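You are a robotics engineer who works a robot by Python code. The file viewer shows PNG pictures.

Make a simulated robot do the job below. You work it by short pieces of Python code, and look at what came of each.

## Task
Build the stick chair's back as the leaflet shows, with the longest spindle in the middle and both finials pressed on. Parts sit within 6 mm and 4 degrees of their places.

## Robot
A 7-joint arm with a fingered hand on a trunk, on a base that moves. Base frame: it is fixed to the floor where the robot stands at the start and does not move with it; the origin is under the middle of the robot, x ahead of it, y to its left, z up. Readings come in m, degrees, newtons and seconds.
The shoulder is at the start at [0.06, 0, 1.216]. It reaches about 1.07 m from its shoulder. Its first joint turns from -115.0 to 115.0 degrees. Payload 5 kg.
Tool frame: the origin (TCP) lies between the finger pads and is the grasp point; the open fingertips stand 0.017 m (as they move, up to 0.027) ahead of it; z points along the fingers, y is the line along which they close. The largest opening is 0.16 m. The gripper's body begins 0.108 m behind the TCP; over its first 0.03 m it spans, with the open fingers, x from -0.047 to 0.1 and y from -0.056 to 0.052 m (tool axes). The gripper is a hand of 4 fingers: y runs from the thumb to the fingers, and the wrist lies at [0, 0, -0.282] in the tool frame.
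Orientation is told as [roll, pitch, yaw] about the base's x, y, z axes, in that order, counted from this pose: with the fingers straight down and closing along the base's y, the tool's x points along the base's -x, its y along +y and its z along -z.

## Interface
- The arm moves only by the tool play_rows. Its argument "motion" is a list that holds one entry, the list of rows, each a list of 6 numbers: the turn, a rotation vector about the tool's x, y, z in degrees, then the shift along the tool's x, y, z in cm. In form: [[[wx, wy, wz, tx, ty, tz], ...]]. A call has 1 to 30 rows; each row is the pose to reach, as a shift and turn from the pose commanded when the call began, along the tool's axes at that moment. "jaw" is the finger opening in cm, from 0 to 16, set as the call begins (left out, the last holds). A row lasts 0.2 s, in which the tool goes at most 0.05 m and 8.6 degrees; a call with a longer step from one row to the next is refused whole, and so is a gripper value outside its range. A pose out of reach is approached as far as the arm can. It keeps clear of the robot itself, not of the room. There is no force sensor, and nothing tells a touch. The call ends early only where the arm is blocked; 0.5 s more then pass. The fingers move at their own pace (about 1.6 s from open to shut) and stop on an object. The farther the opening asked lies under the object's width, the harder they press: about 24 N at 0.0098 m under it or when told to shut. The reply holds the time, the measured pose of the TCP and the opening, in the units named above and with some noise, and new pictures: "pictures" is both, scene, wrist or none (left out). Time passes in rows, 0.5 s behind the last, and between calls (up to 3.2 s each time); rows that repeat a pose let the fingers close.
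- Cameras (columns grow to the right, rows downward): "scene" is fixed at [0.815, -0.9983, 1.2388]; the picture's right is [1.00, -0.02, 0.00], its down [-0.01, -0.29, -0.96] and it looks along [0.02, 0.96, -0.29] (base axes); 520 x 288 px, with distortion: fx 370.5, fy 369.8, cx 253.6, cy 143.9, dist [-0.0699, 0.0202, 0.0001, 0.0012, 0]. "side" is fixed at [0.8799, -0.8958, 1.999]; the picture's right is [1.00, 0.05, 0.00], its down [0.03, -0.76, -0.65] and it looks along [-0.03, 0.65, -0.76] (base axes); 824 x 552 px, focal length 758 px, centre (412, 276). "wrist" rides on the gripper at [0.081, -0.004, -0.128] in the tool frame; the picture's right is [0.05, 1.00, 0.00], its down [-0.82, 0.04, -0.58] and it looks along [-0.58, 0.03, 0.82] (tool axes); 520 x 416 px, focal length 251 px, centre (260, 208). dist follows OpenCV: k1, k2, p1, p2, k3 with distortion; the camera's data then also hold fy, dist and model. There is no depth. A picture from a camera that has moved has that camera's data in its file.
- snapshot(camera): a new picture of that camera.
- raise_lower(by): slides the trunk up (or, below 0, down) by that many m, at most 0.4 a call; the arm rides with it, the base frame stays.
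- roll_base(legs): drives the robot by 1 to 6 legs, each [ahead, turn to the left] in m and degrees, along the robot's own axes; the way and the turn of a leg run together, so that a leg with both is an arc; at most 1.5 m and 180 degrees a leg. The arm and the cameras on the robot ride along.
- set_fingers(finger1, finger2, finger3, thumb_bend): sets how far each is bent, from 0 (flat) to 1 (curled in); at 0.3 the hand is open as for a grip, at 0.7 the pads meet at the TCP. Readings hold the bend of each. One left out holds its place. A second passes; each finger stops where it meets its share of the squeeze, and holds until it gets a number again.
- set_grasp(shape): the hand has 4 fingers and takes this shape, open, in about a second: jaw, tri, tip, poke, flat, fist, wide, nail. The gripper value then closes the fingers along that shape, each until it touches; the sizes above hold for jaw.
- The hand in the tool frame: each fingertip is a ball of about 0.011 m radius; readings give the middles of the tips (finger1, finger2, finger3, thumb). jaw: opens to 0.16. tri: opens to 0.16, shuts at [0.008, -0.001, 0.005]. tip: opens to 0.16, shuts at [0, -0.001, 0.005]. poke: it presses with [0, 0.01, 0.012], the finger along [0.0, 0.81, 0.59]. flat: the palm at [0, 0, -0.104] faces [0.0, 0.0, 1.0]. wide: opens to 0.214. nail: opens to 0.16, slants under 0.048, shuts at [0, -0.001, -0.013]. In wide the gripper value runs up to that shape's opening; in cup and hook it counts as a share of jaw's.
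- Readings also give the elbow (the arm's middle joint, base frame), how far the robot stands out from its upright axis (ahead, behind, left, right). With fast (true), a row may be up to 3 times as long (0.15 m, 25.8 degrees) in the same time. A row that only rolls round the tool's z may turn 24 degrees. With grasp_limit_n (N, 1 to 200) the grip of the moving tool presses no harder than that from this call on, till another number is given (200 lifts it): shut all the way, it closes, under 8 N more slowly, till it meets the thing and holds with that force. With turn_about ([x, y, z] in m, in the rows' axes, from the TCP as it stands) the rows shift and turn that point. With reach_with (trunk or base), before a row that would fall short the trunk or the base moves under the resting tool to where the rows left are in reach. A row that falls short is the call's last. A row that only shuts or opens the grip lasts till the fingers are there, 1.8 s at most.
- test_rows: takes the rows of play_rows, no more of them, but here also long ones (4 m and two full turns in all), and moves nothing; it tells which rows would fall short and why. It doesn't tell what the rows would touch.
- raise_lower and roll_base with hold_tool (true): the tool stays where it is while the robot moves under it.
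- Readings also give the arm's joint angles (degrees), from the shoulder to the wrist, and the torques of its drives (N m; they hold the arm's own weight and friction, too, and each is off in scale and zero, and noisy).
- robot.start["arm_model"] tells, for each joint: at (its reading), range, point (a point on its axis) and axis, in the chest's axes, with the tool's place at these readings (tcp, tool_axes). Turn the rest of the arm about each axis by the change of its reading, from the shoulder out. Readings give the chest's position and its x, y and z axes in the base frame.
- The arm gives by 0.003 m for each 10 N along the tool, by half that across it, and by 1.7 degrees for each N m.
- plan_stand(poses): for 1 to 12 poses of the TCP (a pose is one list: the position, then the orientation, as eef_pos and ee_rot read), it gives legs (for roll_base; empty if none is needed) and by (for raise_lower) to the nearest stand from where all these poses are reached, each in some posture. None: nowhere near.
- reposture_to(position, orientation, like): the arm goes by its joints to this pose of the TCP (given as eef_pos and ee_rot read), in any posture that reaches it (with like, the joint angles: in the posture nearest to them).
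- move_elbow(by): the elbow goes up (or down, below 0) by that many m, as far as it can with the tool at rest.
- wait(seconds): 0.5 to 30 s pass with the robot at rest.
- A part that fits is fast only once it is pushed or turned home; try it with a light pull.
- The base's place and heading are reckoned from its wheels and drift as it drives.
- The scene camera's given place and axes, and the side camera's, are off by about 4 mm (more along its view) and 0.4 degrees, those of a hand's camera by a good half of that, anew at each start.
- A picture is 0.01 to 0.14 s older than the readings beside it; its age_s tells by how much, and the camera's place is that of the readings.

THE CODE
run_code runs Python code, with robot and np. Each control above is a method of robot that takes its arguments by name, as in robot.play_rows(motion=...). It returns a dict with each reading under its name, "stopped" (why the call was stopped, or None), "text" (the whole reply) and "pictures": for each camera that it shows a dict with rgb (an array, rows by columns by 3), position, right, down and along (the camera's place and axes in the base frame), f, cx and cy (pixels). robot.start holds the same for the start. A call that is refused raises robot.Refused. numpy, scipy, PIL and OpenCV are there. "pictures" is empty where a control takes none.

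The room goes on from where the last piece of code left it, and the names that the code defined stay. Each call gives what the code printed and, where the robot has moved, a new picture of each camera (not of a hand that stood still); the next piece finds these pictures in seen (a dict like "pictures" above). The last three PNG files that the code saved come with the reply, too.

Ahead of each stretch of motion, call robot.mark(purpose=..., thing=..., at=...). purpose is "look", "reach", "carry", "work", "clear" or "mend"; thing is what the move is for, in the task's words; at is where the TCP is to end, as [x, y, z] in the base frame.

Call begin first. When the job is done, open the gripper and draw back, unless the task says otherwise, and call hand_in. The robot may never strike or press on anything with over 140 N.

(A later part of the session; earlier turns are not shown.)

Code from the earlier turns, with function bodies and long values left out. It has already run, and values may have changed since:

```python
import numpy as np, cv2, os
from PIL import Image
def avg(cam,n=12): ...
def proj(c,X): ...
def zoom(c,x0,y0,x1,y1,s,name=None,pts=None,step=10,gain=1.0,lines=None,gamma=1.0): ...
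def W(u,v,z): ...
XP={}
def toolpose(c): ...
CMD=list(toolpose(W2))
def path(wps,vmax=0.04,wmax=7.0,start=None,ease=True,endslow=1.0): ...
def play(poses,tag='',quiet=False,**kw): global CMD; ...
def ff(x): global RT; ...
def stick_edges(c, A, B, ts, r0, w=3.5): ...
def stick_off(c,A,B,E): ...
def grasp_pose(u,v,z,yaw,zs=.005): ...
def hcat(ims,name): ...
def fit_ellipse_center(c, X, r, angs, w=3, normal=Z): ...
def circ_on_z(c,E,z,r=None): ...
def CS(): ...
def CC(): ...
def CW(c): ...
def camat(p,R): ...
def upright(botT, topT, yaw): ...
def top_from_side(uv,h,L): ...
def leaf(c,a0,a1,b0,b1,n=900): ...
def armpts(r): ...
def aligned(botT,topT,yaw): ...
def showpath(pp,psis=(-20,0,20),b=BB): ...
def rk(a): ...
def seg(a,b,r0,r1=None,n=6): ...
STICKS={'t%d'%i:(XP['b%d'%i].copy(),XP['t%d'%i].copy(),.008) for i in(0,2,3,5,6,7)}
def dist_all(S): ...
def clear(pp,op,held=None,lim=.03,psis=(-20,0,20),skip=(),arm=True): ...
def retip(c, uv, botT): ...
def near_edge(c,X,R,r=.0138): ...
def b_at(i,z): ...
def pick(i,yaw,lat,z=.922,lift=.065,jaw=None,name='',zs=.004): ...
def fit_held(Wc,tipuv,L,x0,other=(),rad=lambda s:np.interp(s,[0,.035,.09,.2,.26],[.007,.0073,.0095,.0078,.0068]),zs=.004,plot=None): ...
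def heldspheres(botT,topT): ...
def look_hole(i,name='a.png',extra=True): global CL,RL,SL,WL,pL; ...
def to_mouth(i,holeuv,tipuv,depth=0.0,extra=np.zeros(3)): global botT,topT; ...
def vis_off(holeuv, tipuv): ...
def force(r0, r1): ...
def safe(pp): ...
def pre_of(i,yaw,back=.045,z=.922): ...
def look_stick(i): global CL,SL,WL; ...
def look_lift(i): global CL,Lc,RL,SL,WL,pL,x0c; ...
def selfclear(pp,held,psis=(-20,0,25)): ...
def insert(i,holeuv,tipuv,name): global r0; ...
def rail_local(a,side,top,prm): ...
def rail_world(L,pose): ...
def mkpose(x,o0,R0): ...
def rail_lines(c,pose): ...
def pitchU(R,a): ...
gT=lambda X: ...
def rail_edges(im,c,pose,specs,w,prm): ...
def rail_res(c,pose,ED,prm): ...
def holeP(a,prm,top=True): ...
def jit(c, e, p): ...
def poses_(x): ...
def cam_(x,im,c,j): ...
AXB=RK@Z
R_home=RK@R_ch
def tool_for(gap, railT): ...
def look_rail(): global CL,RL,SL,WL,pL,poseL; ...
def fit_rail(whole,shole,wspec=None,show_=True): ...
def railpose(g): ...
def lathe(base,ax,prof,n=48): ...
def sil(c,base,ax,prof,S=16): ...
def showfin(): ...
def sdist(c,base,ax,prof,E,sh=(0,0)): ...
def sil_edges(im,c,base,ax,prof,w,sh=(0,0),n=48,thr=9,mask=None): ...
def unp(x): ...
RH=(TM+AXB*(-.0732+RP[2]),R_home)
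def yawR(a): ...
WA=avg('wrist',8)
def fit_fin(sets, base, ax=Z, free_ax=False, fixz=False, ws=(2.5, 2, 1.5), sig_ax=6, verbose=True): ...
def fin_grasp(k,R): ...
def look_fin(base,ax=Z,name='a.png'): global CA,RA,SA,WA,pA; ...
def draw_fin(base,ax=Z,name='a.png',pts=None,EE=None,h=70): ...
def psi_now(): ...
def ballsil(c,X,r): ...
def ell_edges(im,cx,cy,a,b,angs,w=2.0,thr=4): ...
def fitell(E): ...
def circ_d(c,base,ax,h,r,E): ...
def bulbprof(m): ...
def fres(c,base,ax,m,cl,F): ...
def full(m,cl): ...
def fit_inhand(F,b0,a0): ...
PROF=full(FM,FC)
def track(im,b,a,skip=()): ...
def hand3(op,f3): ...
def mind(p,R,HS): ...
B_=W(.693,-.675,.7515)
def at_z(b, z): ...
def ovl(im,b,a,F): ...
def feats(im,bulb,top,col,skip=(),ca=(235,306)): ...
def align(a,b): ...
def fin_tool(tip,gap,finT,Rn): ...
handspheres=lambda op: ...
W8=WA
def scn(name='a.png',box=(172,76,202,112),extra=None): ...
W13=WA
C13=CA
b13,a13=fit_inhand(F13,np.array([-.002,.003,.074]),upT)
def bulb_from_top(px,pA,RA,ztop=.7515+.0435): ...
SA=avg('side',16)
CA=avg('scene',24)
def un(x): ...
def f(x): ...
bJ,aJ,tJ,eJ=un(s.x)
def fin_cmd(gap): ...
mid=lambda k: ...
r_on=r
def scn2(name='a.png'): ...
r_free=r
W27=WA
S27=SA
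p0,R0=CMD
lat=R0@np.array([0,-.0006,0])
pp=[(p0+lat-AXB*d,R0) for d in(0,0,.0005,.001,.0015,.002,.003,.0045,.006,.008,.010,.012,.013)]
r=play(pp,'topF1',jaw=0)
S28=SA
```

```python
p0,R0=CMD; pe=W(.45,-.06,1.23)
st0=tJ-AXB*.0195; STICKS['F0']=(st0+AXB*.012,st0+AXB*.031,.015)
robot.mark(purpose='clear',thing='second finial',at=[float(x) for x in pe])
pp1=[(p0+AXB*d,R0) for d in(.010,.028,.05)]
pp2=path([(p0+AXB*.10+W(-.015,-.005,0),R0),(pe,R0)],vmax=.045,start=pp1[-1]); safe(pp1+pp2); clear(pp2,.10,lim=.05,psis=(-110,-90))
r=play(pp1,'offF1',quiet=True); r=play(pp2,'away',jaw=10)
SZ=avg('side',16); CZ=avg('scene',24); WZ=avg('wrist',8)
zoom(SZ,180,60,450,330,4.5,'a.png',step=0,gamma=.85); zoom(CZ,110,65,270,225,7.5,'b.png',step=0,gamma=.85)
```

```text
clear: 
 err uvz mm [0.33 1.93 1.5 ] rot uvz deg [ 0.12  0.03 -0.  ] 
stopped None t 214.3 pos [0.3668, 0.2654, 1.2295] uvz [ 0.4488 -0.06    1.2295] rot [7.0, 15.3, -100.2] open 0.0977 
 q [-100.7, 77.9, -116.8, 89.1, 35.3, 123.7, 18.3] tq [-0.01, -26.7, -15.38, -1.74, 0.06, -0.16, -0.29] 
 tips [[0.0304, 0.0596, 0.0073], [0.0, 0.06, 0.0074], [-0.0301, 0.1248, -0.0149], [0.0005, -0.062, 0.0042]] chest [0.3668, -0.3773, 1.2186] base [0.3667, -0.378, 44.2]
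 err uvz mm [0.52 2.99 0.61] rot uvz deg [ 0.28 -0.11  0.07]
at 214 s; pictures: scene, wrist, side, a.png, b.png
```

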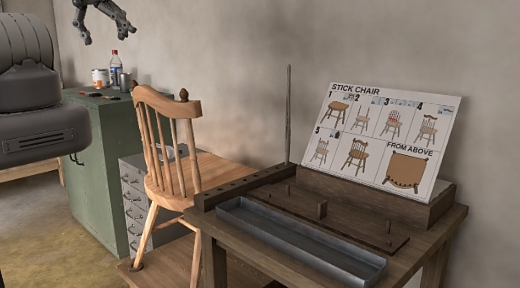

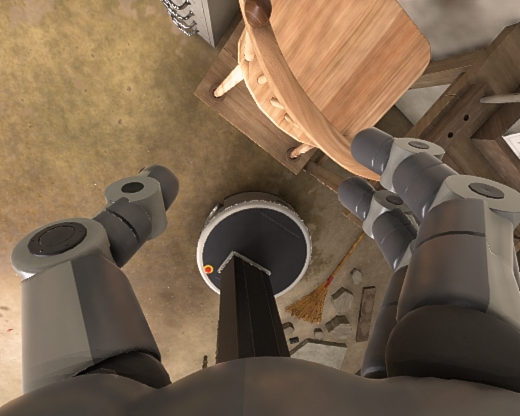

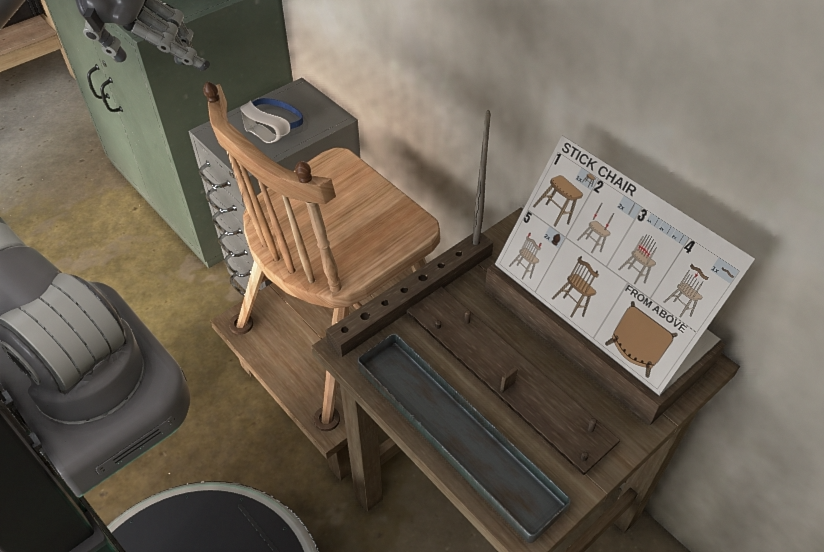

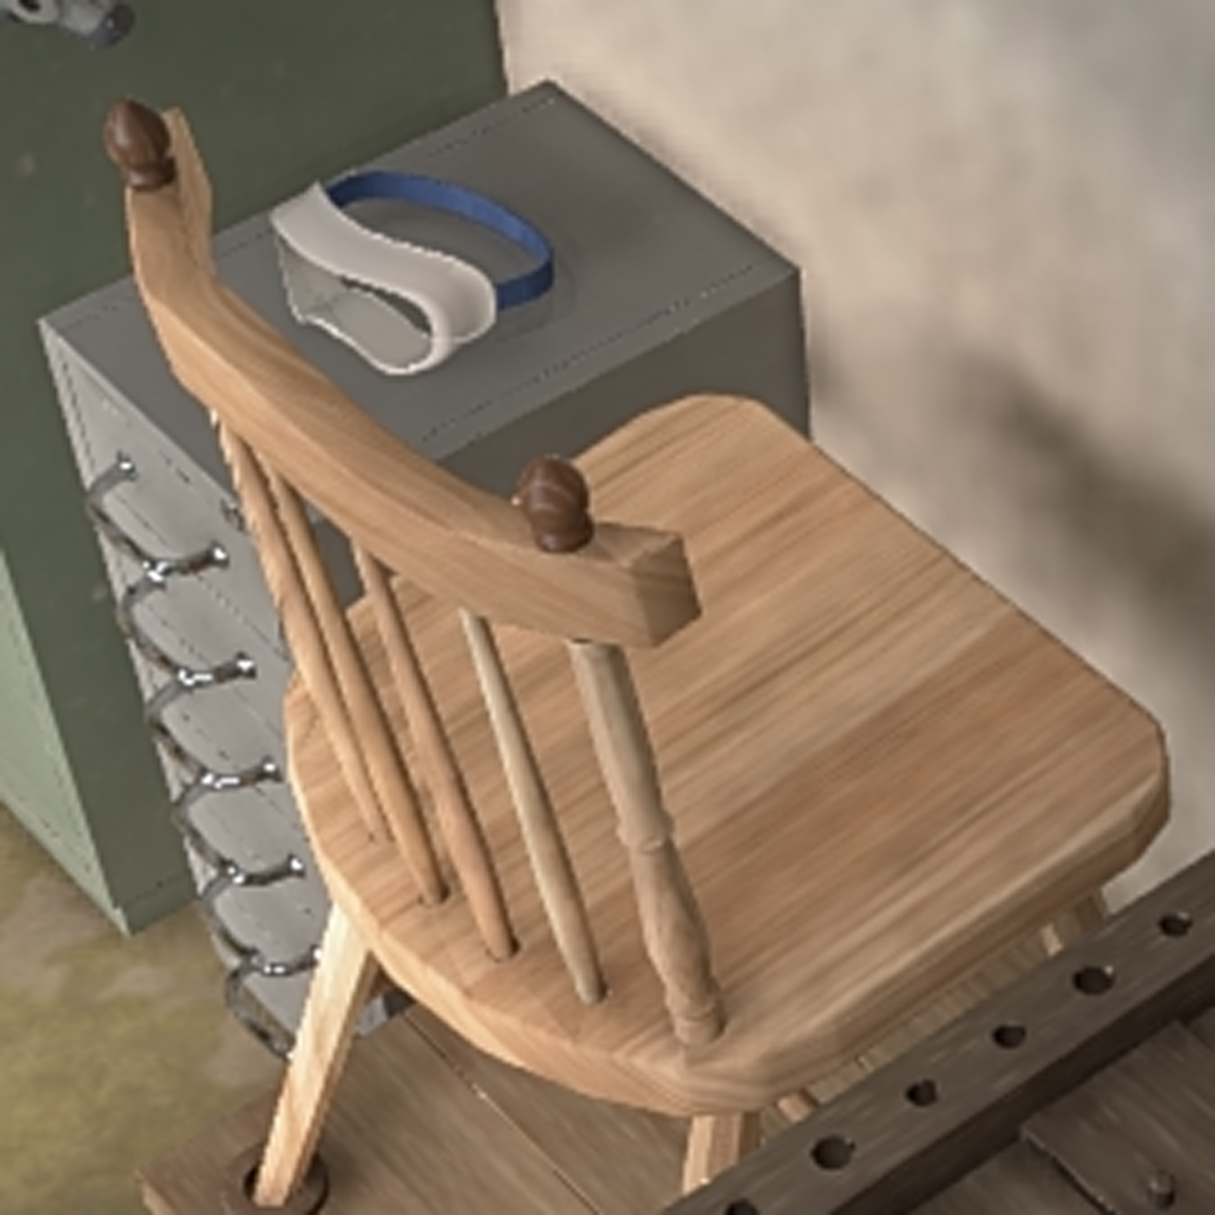

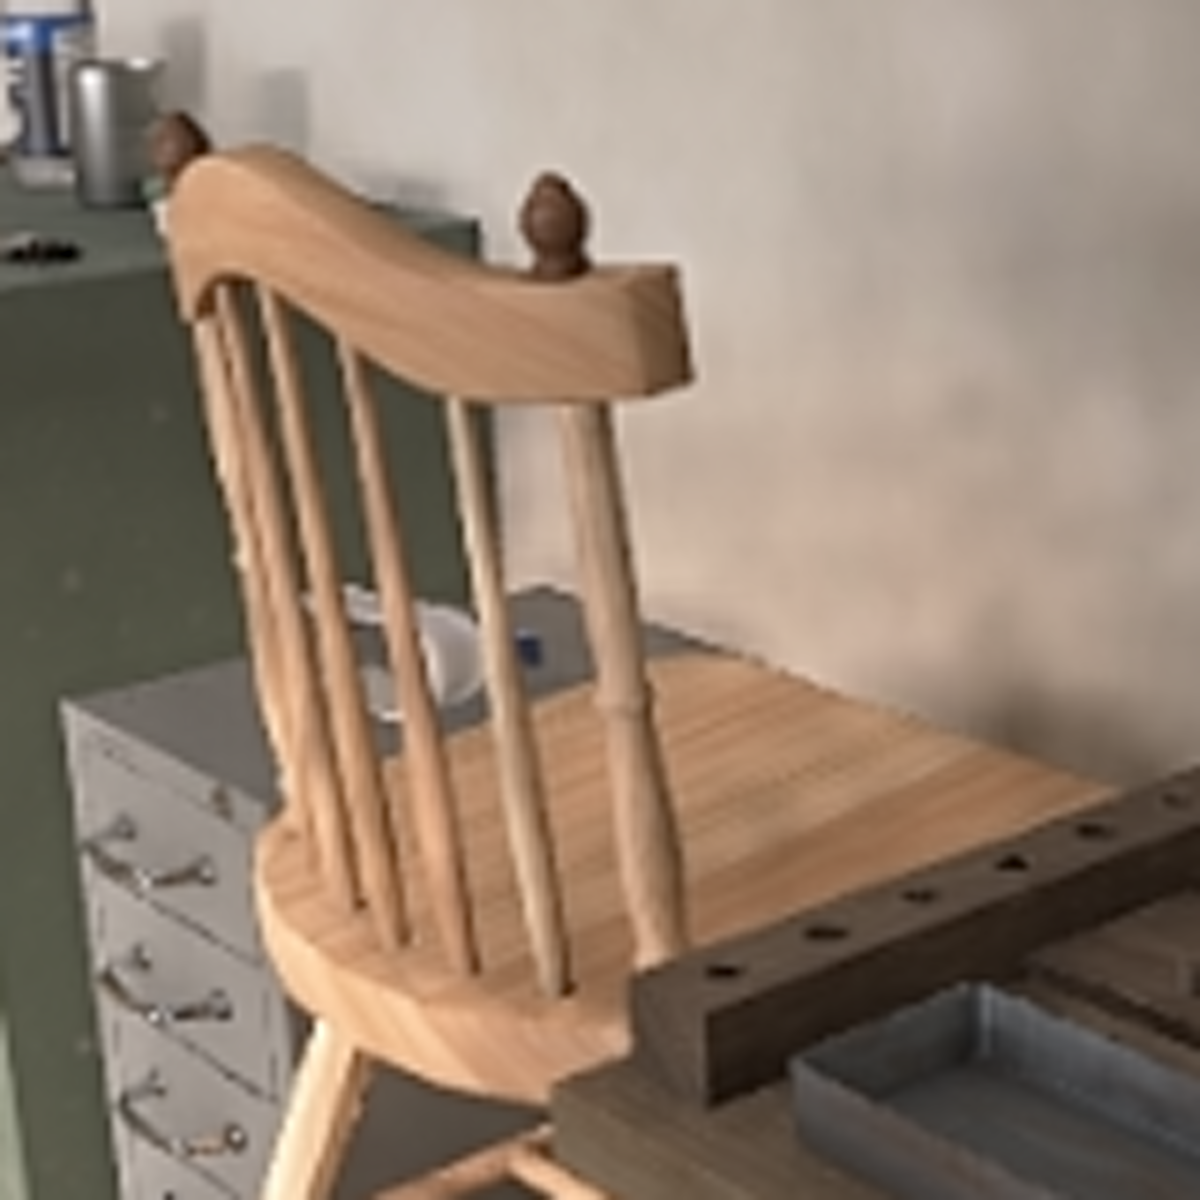

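```python
for k,m in(('P6top',lambda L:L[:,1]<101),('P0top',lambda L:(L[:,1]<85))):
    s0=XP[k]-AXB*.0198
    b,a,EE=fit_fin([(SZ,CS(),.6,None),(CZ,CC(),.5,m)],s0,AXB,free_ax=True,ws=(2,1.5)); print(k,'offset mm (u,v,along)',(R_home.T@(b-s0)*1000).round(1),'tilt',np.degrees(np.arccos(a@AXB)).round(1))
L=lambda c:rail_lines(c,RH)+[proj(c,list(STICKS[k][:2])) for k in('P0','P6','S1','S2','S3','S4','S5')]
hcat([zoom(SZ,195,75,365,305,4.6,step=0,lines=L(CS())),zoom(CZ,120,75,215,205,8,step=0,lines=L(CC()))],'a.png')
p=robot.start['pictures']; 
im=np.concatenate([p['side']['rgb'],SZ['rgb']],1) if 'side' in p else np.concatenate([p['scene']['rgb'],CZ['rgb']],1); Image.fromarray(im).save('b.png')
zoom(W8,0,40,300,260,5,'c.png',step=0)
```

```text
x [-1.29 -1.86  1.99 -3.08 -4.56] sd [0.25 0.84 0.58 1.27 1.8 ] [(62, 0.2), (49, 0.11)]
P6top offset mm (u,v,along) [-0.8  1.3  2.3] tilt 5.5
x [-0.13 -4.09  2.81 -3.68 -1.15] sd [0.47 1.34 0.89 1.34 2.23] [(64, 0.13), (26, 0.13)]
P0top offset mm (u,v,along) [-1.1 -2.4  3.1] tilt 3.9
at 214 s; pictures: a.png, b.png, c.png
```

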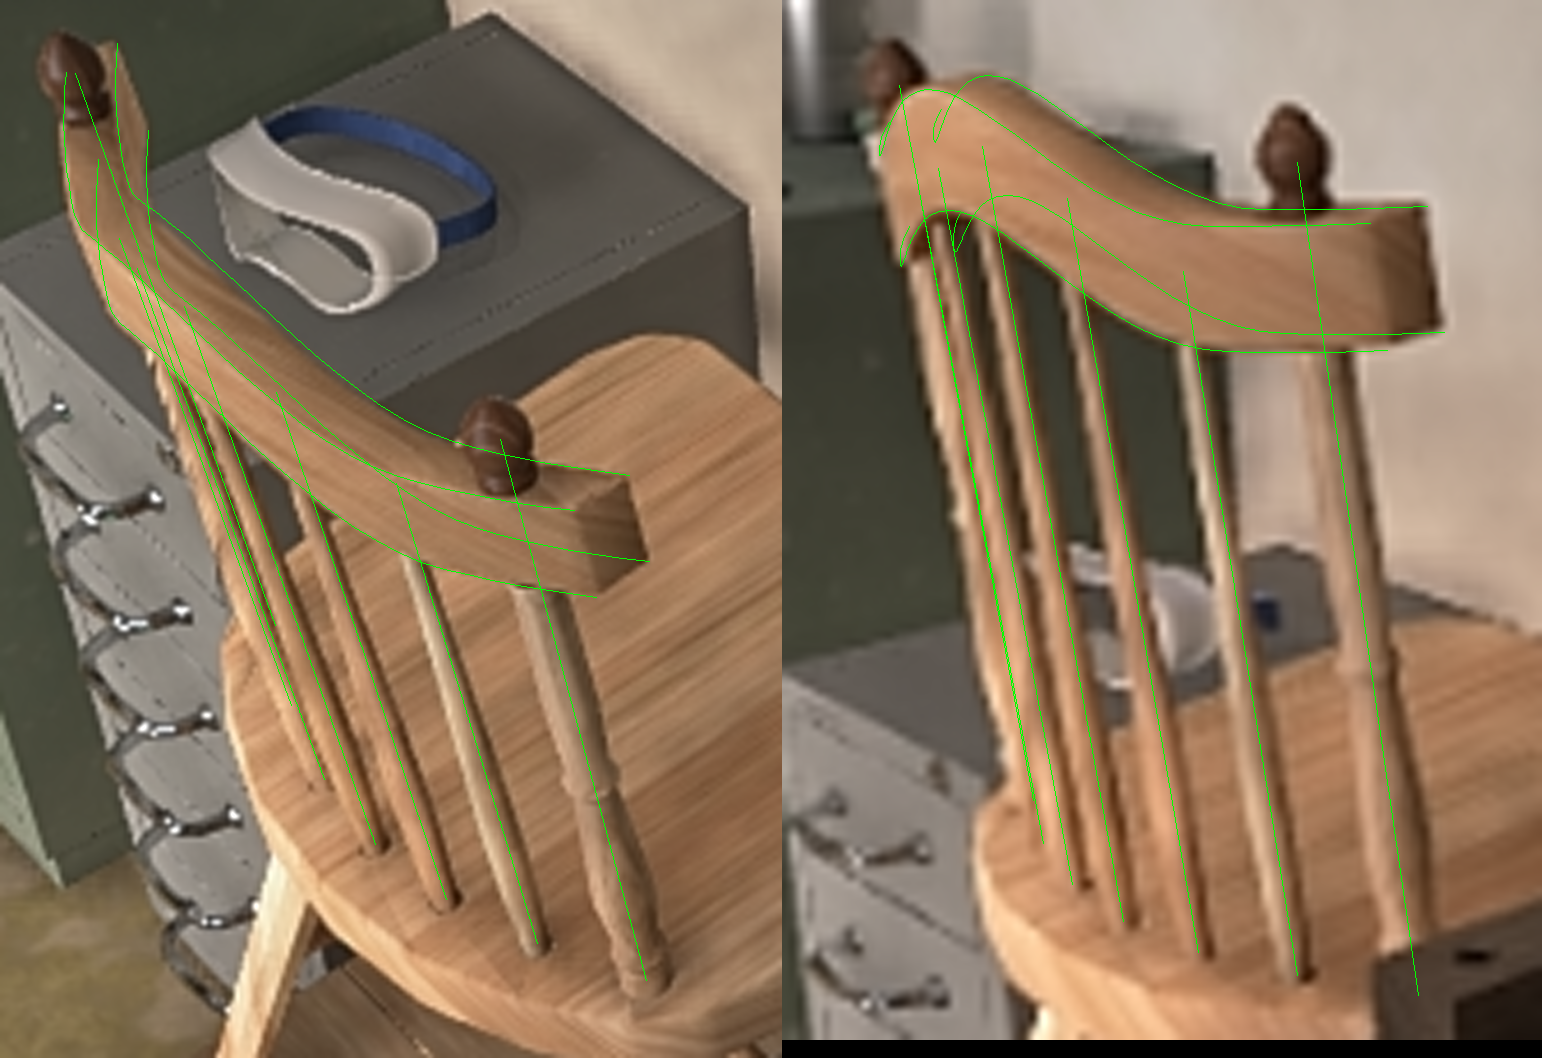

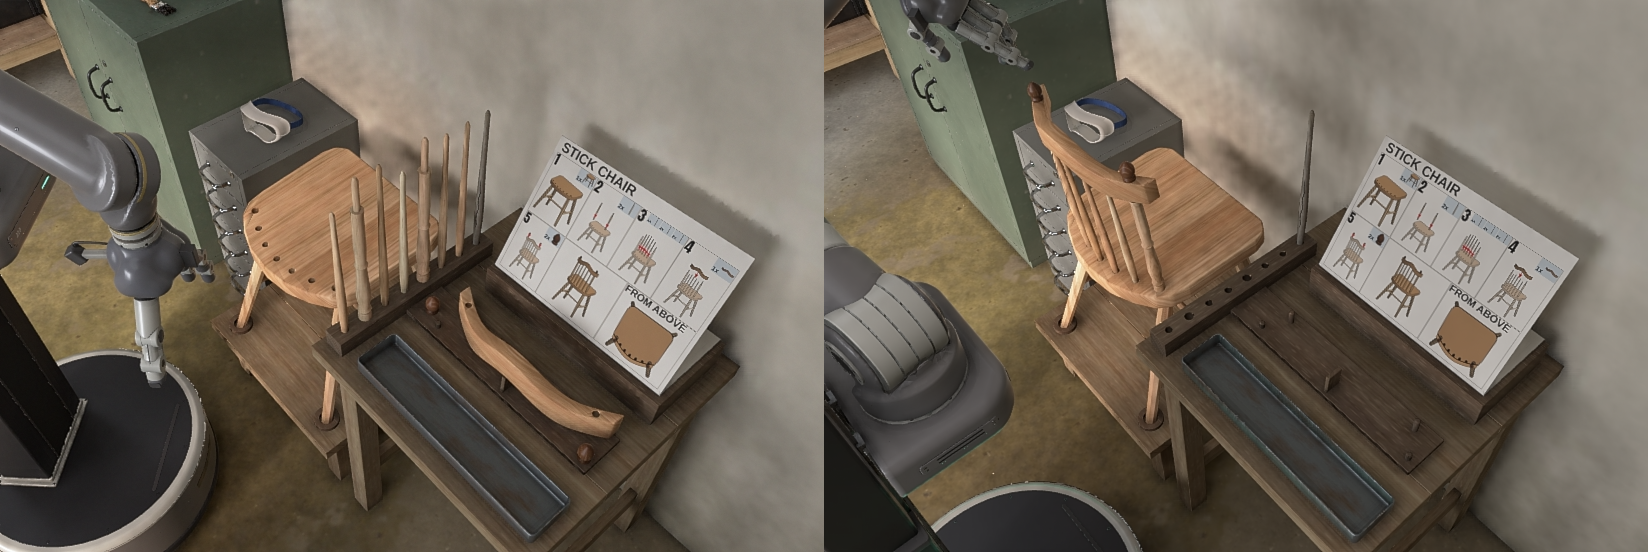

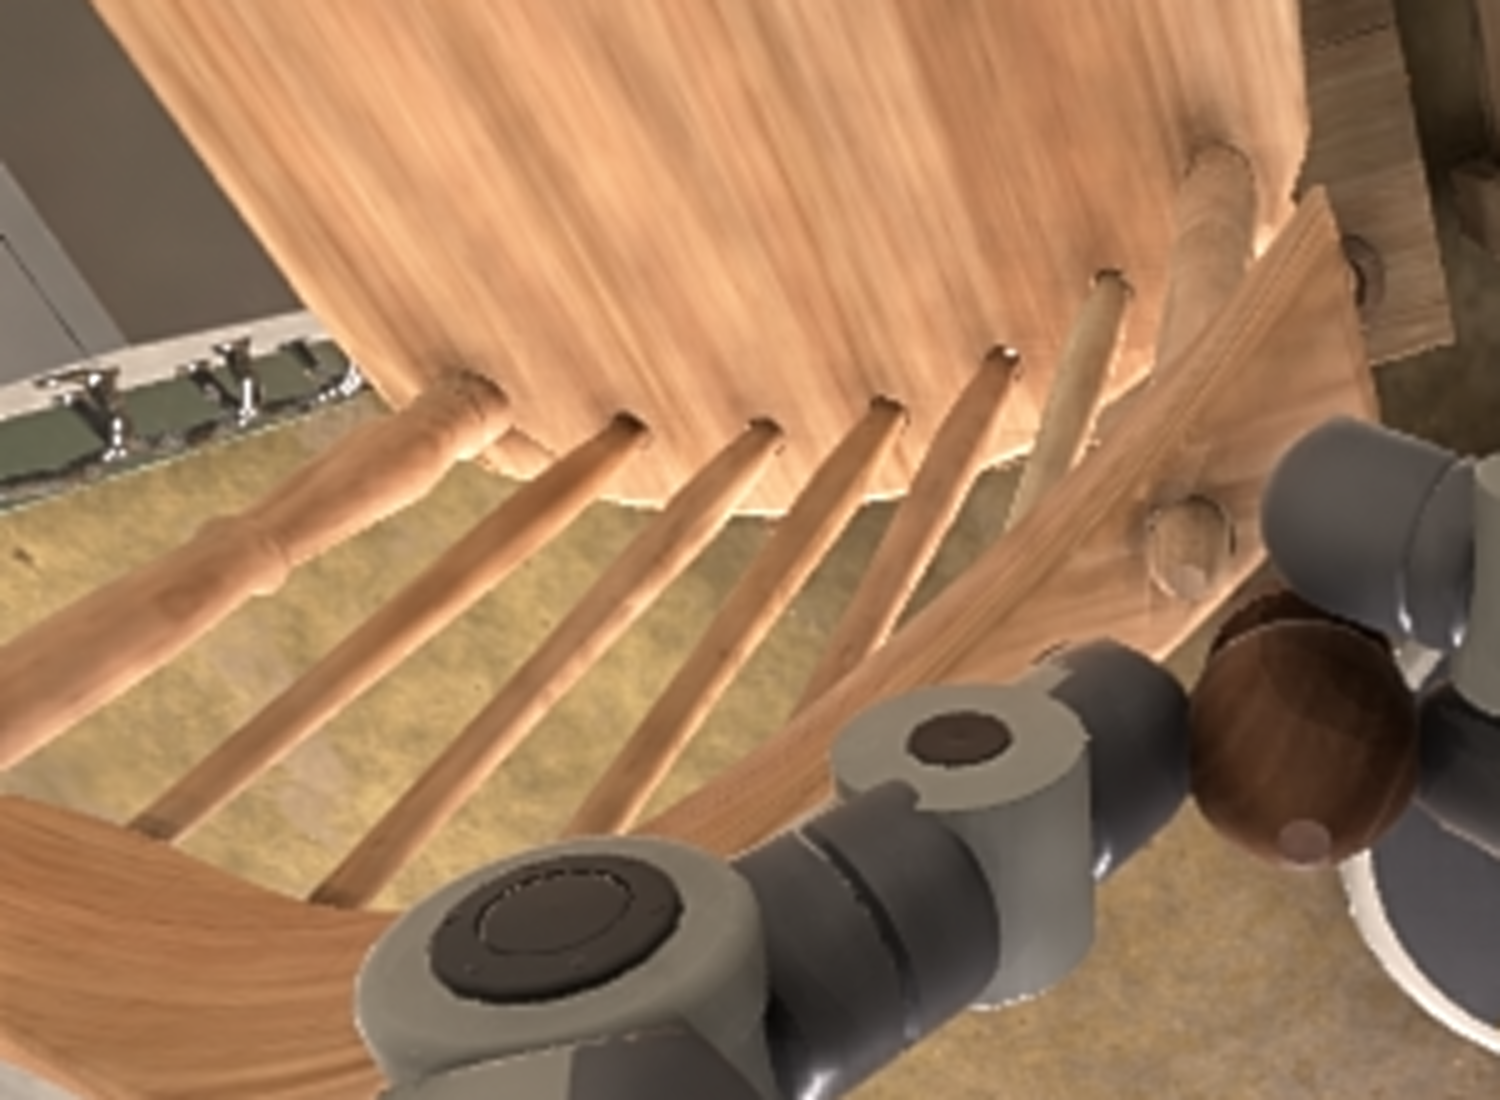

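```python
p_,R_=toolpose(W13); print('near',np.degrees(np.arccos((R_@a13)@AXB)).round(1),(R_home.T@(p_+R_@b13-(XP['P6top']-AXB*.0198))*1000).round(1))
p_,R_=toolpose(W27); F27=feats(W27,(256.8,178,21.2,21.9),(258.4,189.2,4.8,4.3),(255.5,168,16,16)); b27,a27=fit_inhand(F27,R_.T@(st0-p_),R_.T@AXB)
print('far',np.degrees(np.arccos((R_@a27)@AXB)).round(1),(R_home.T@(p_+R_@b27-(XP['P0top']-AXB*.0198))*1000).round(1))
a_=[zoom(x,174,84,196,108,18,gamma=.7,step=0) for x in(C13,CZ)]+[zoom(x,198,76,224,108,13.5,gamma=.7,step=0) for x in(S27,SZ)]
hcat(a_,'a.png')
hcat([zoom(CZ,174,84,196,108,25,gamma=.7,step=0,lines=[sil(CC(),XP['P6top']-AXB*.0188,AXB,PROF)]),zoom(SZ,288,156,320,188,19,gamma=.7,step=0,lines=[sil(CS(),XP['P6top']-AXB*.0188+W(-.001,0,0),AXB,PROF)]),zoom(SZ,196,76,226,108,19,gamma=.7,step=0,lines=[sil(CS(),XP['P0top']-AXB*.0188+W(-.001,0,0),AXB,PROF)])],'b.png')
```

```text
near 0.3 [-1.3 -0.9  5.4]
bulb [-2.6 -1.1 23.9] base [-6.3 -2.4 46. ] tilt x,y deg [9.6 3.3] sd [0.28 0.07 0.57 0.24 0.27] [np.float64(0.56), np.float64(0.16), np.float64(0.27)]
far 1.0 [-1.4 -0.8  1.5]
at 214 s; pictures: a.png, b.png
```

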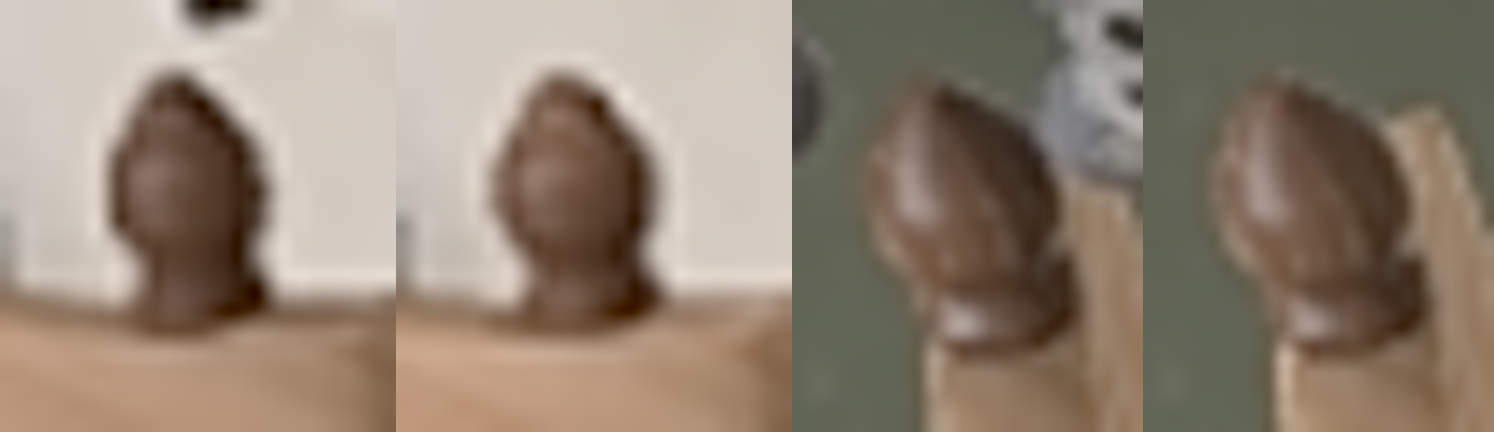

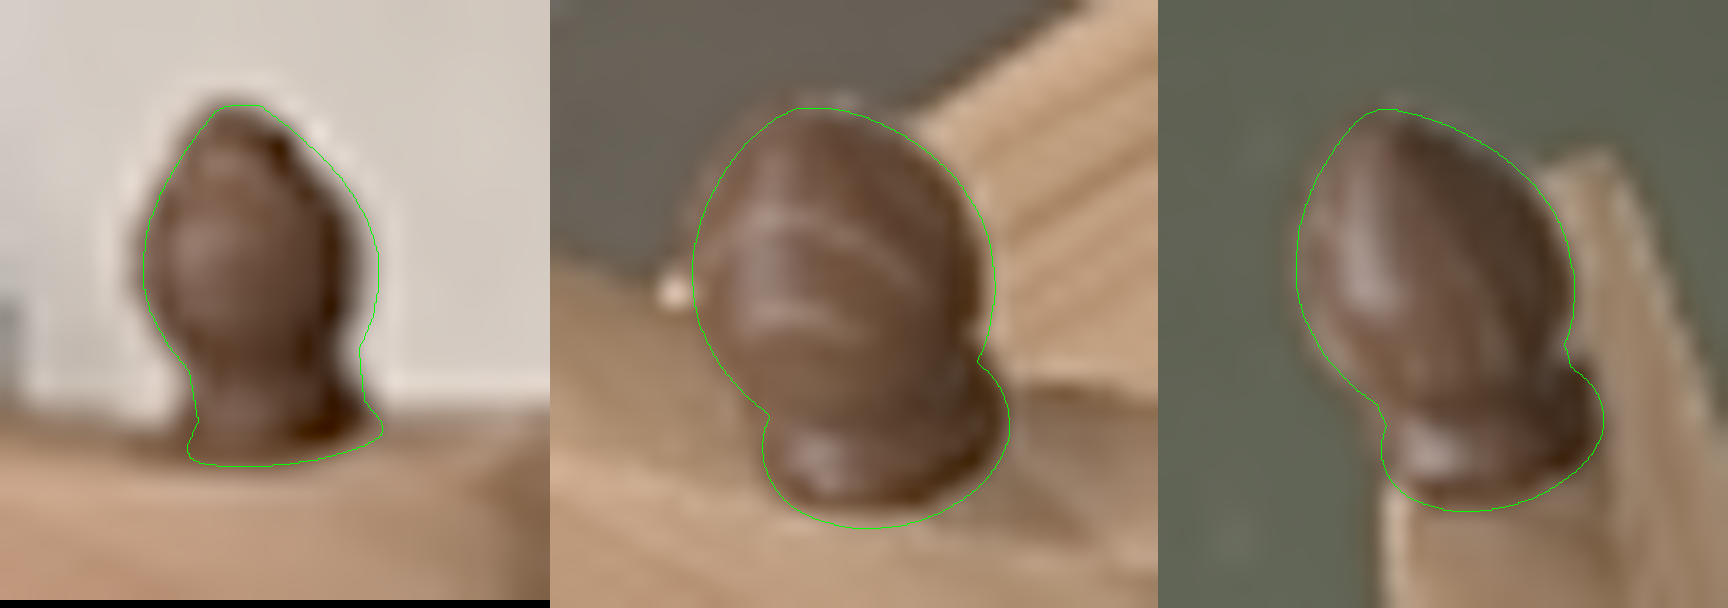

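Request:
hand_in()

```text
Handed in.
```

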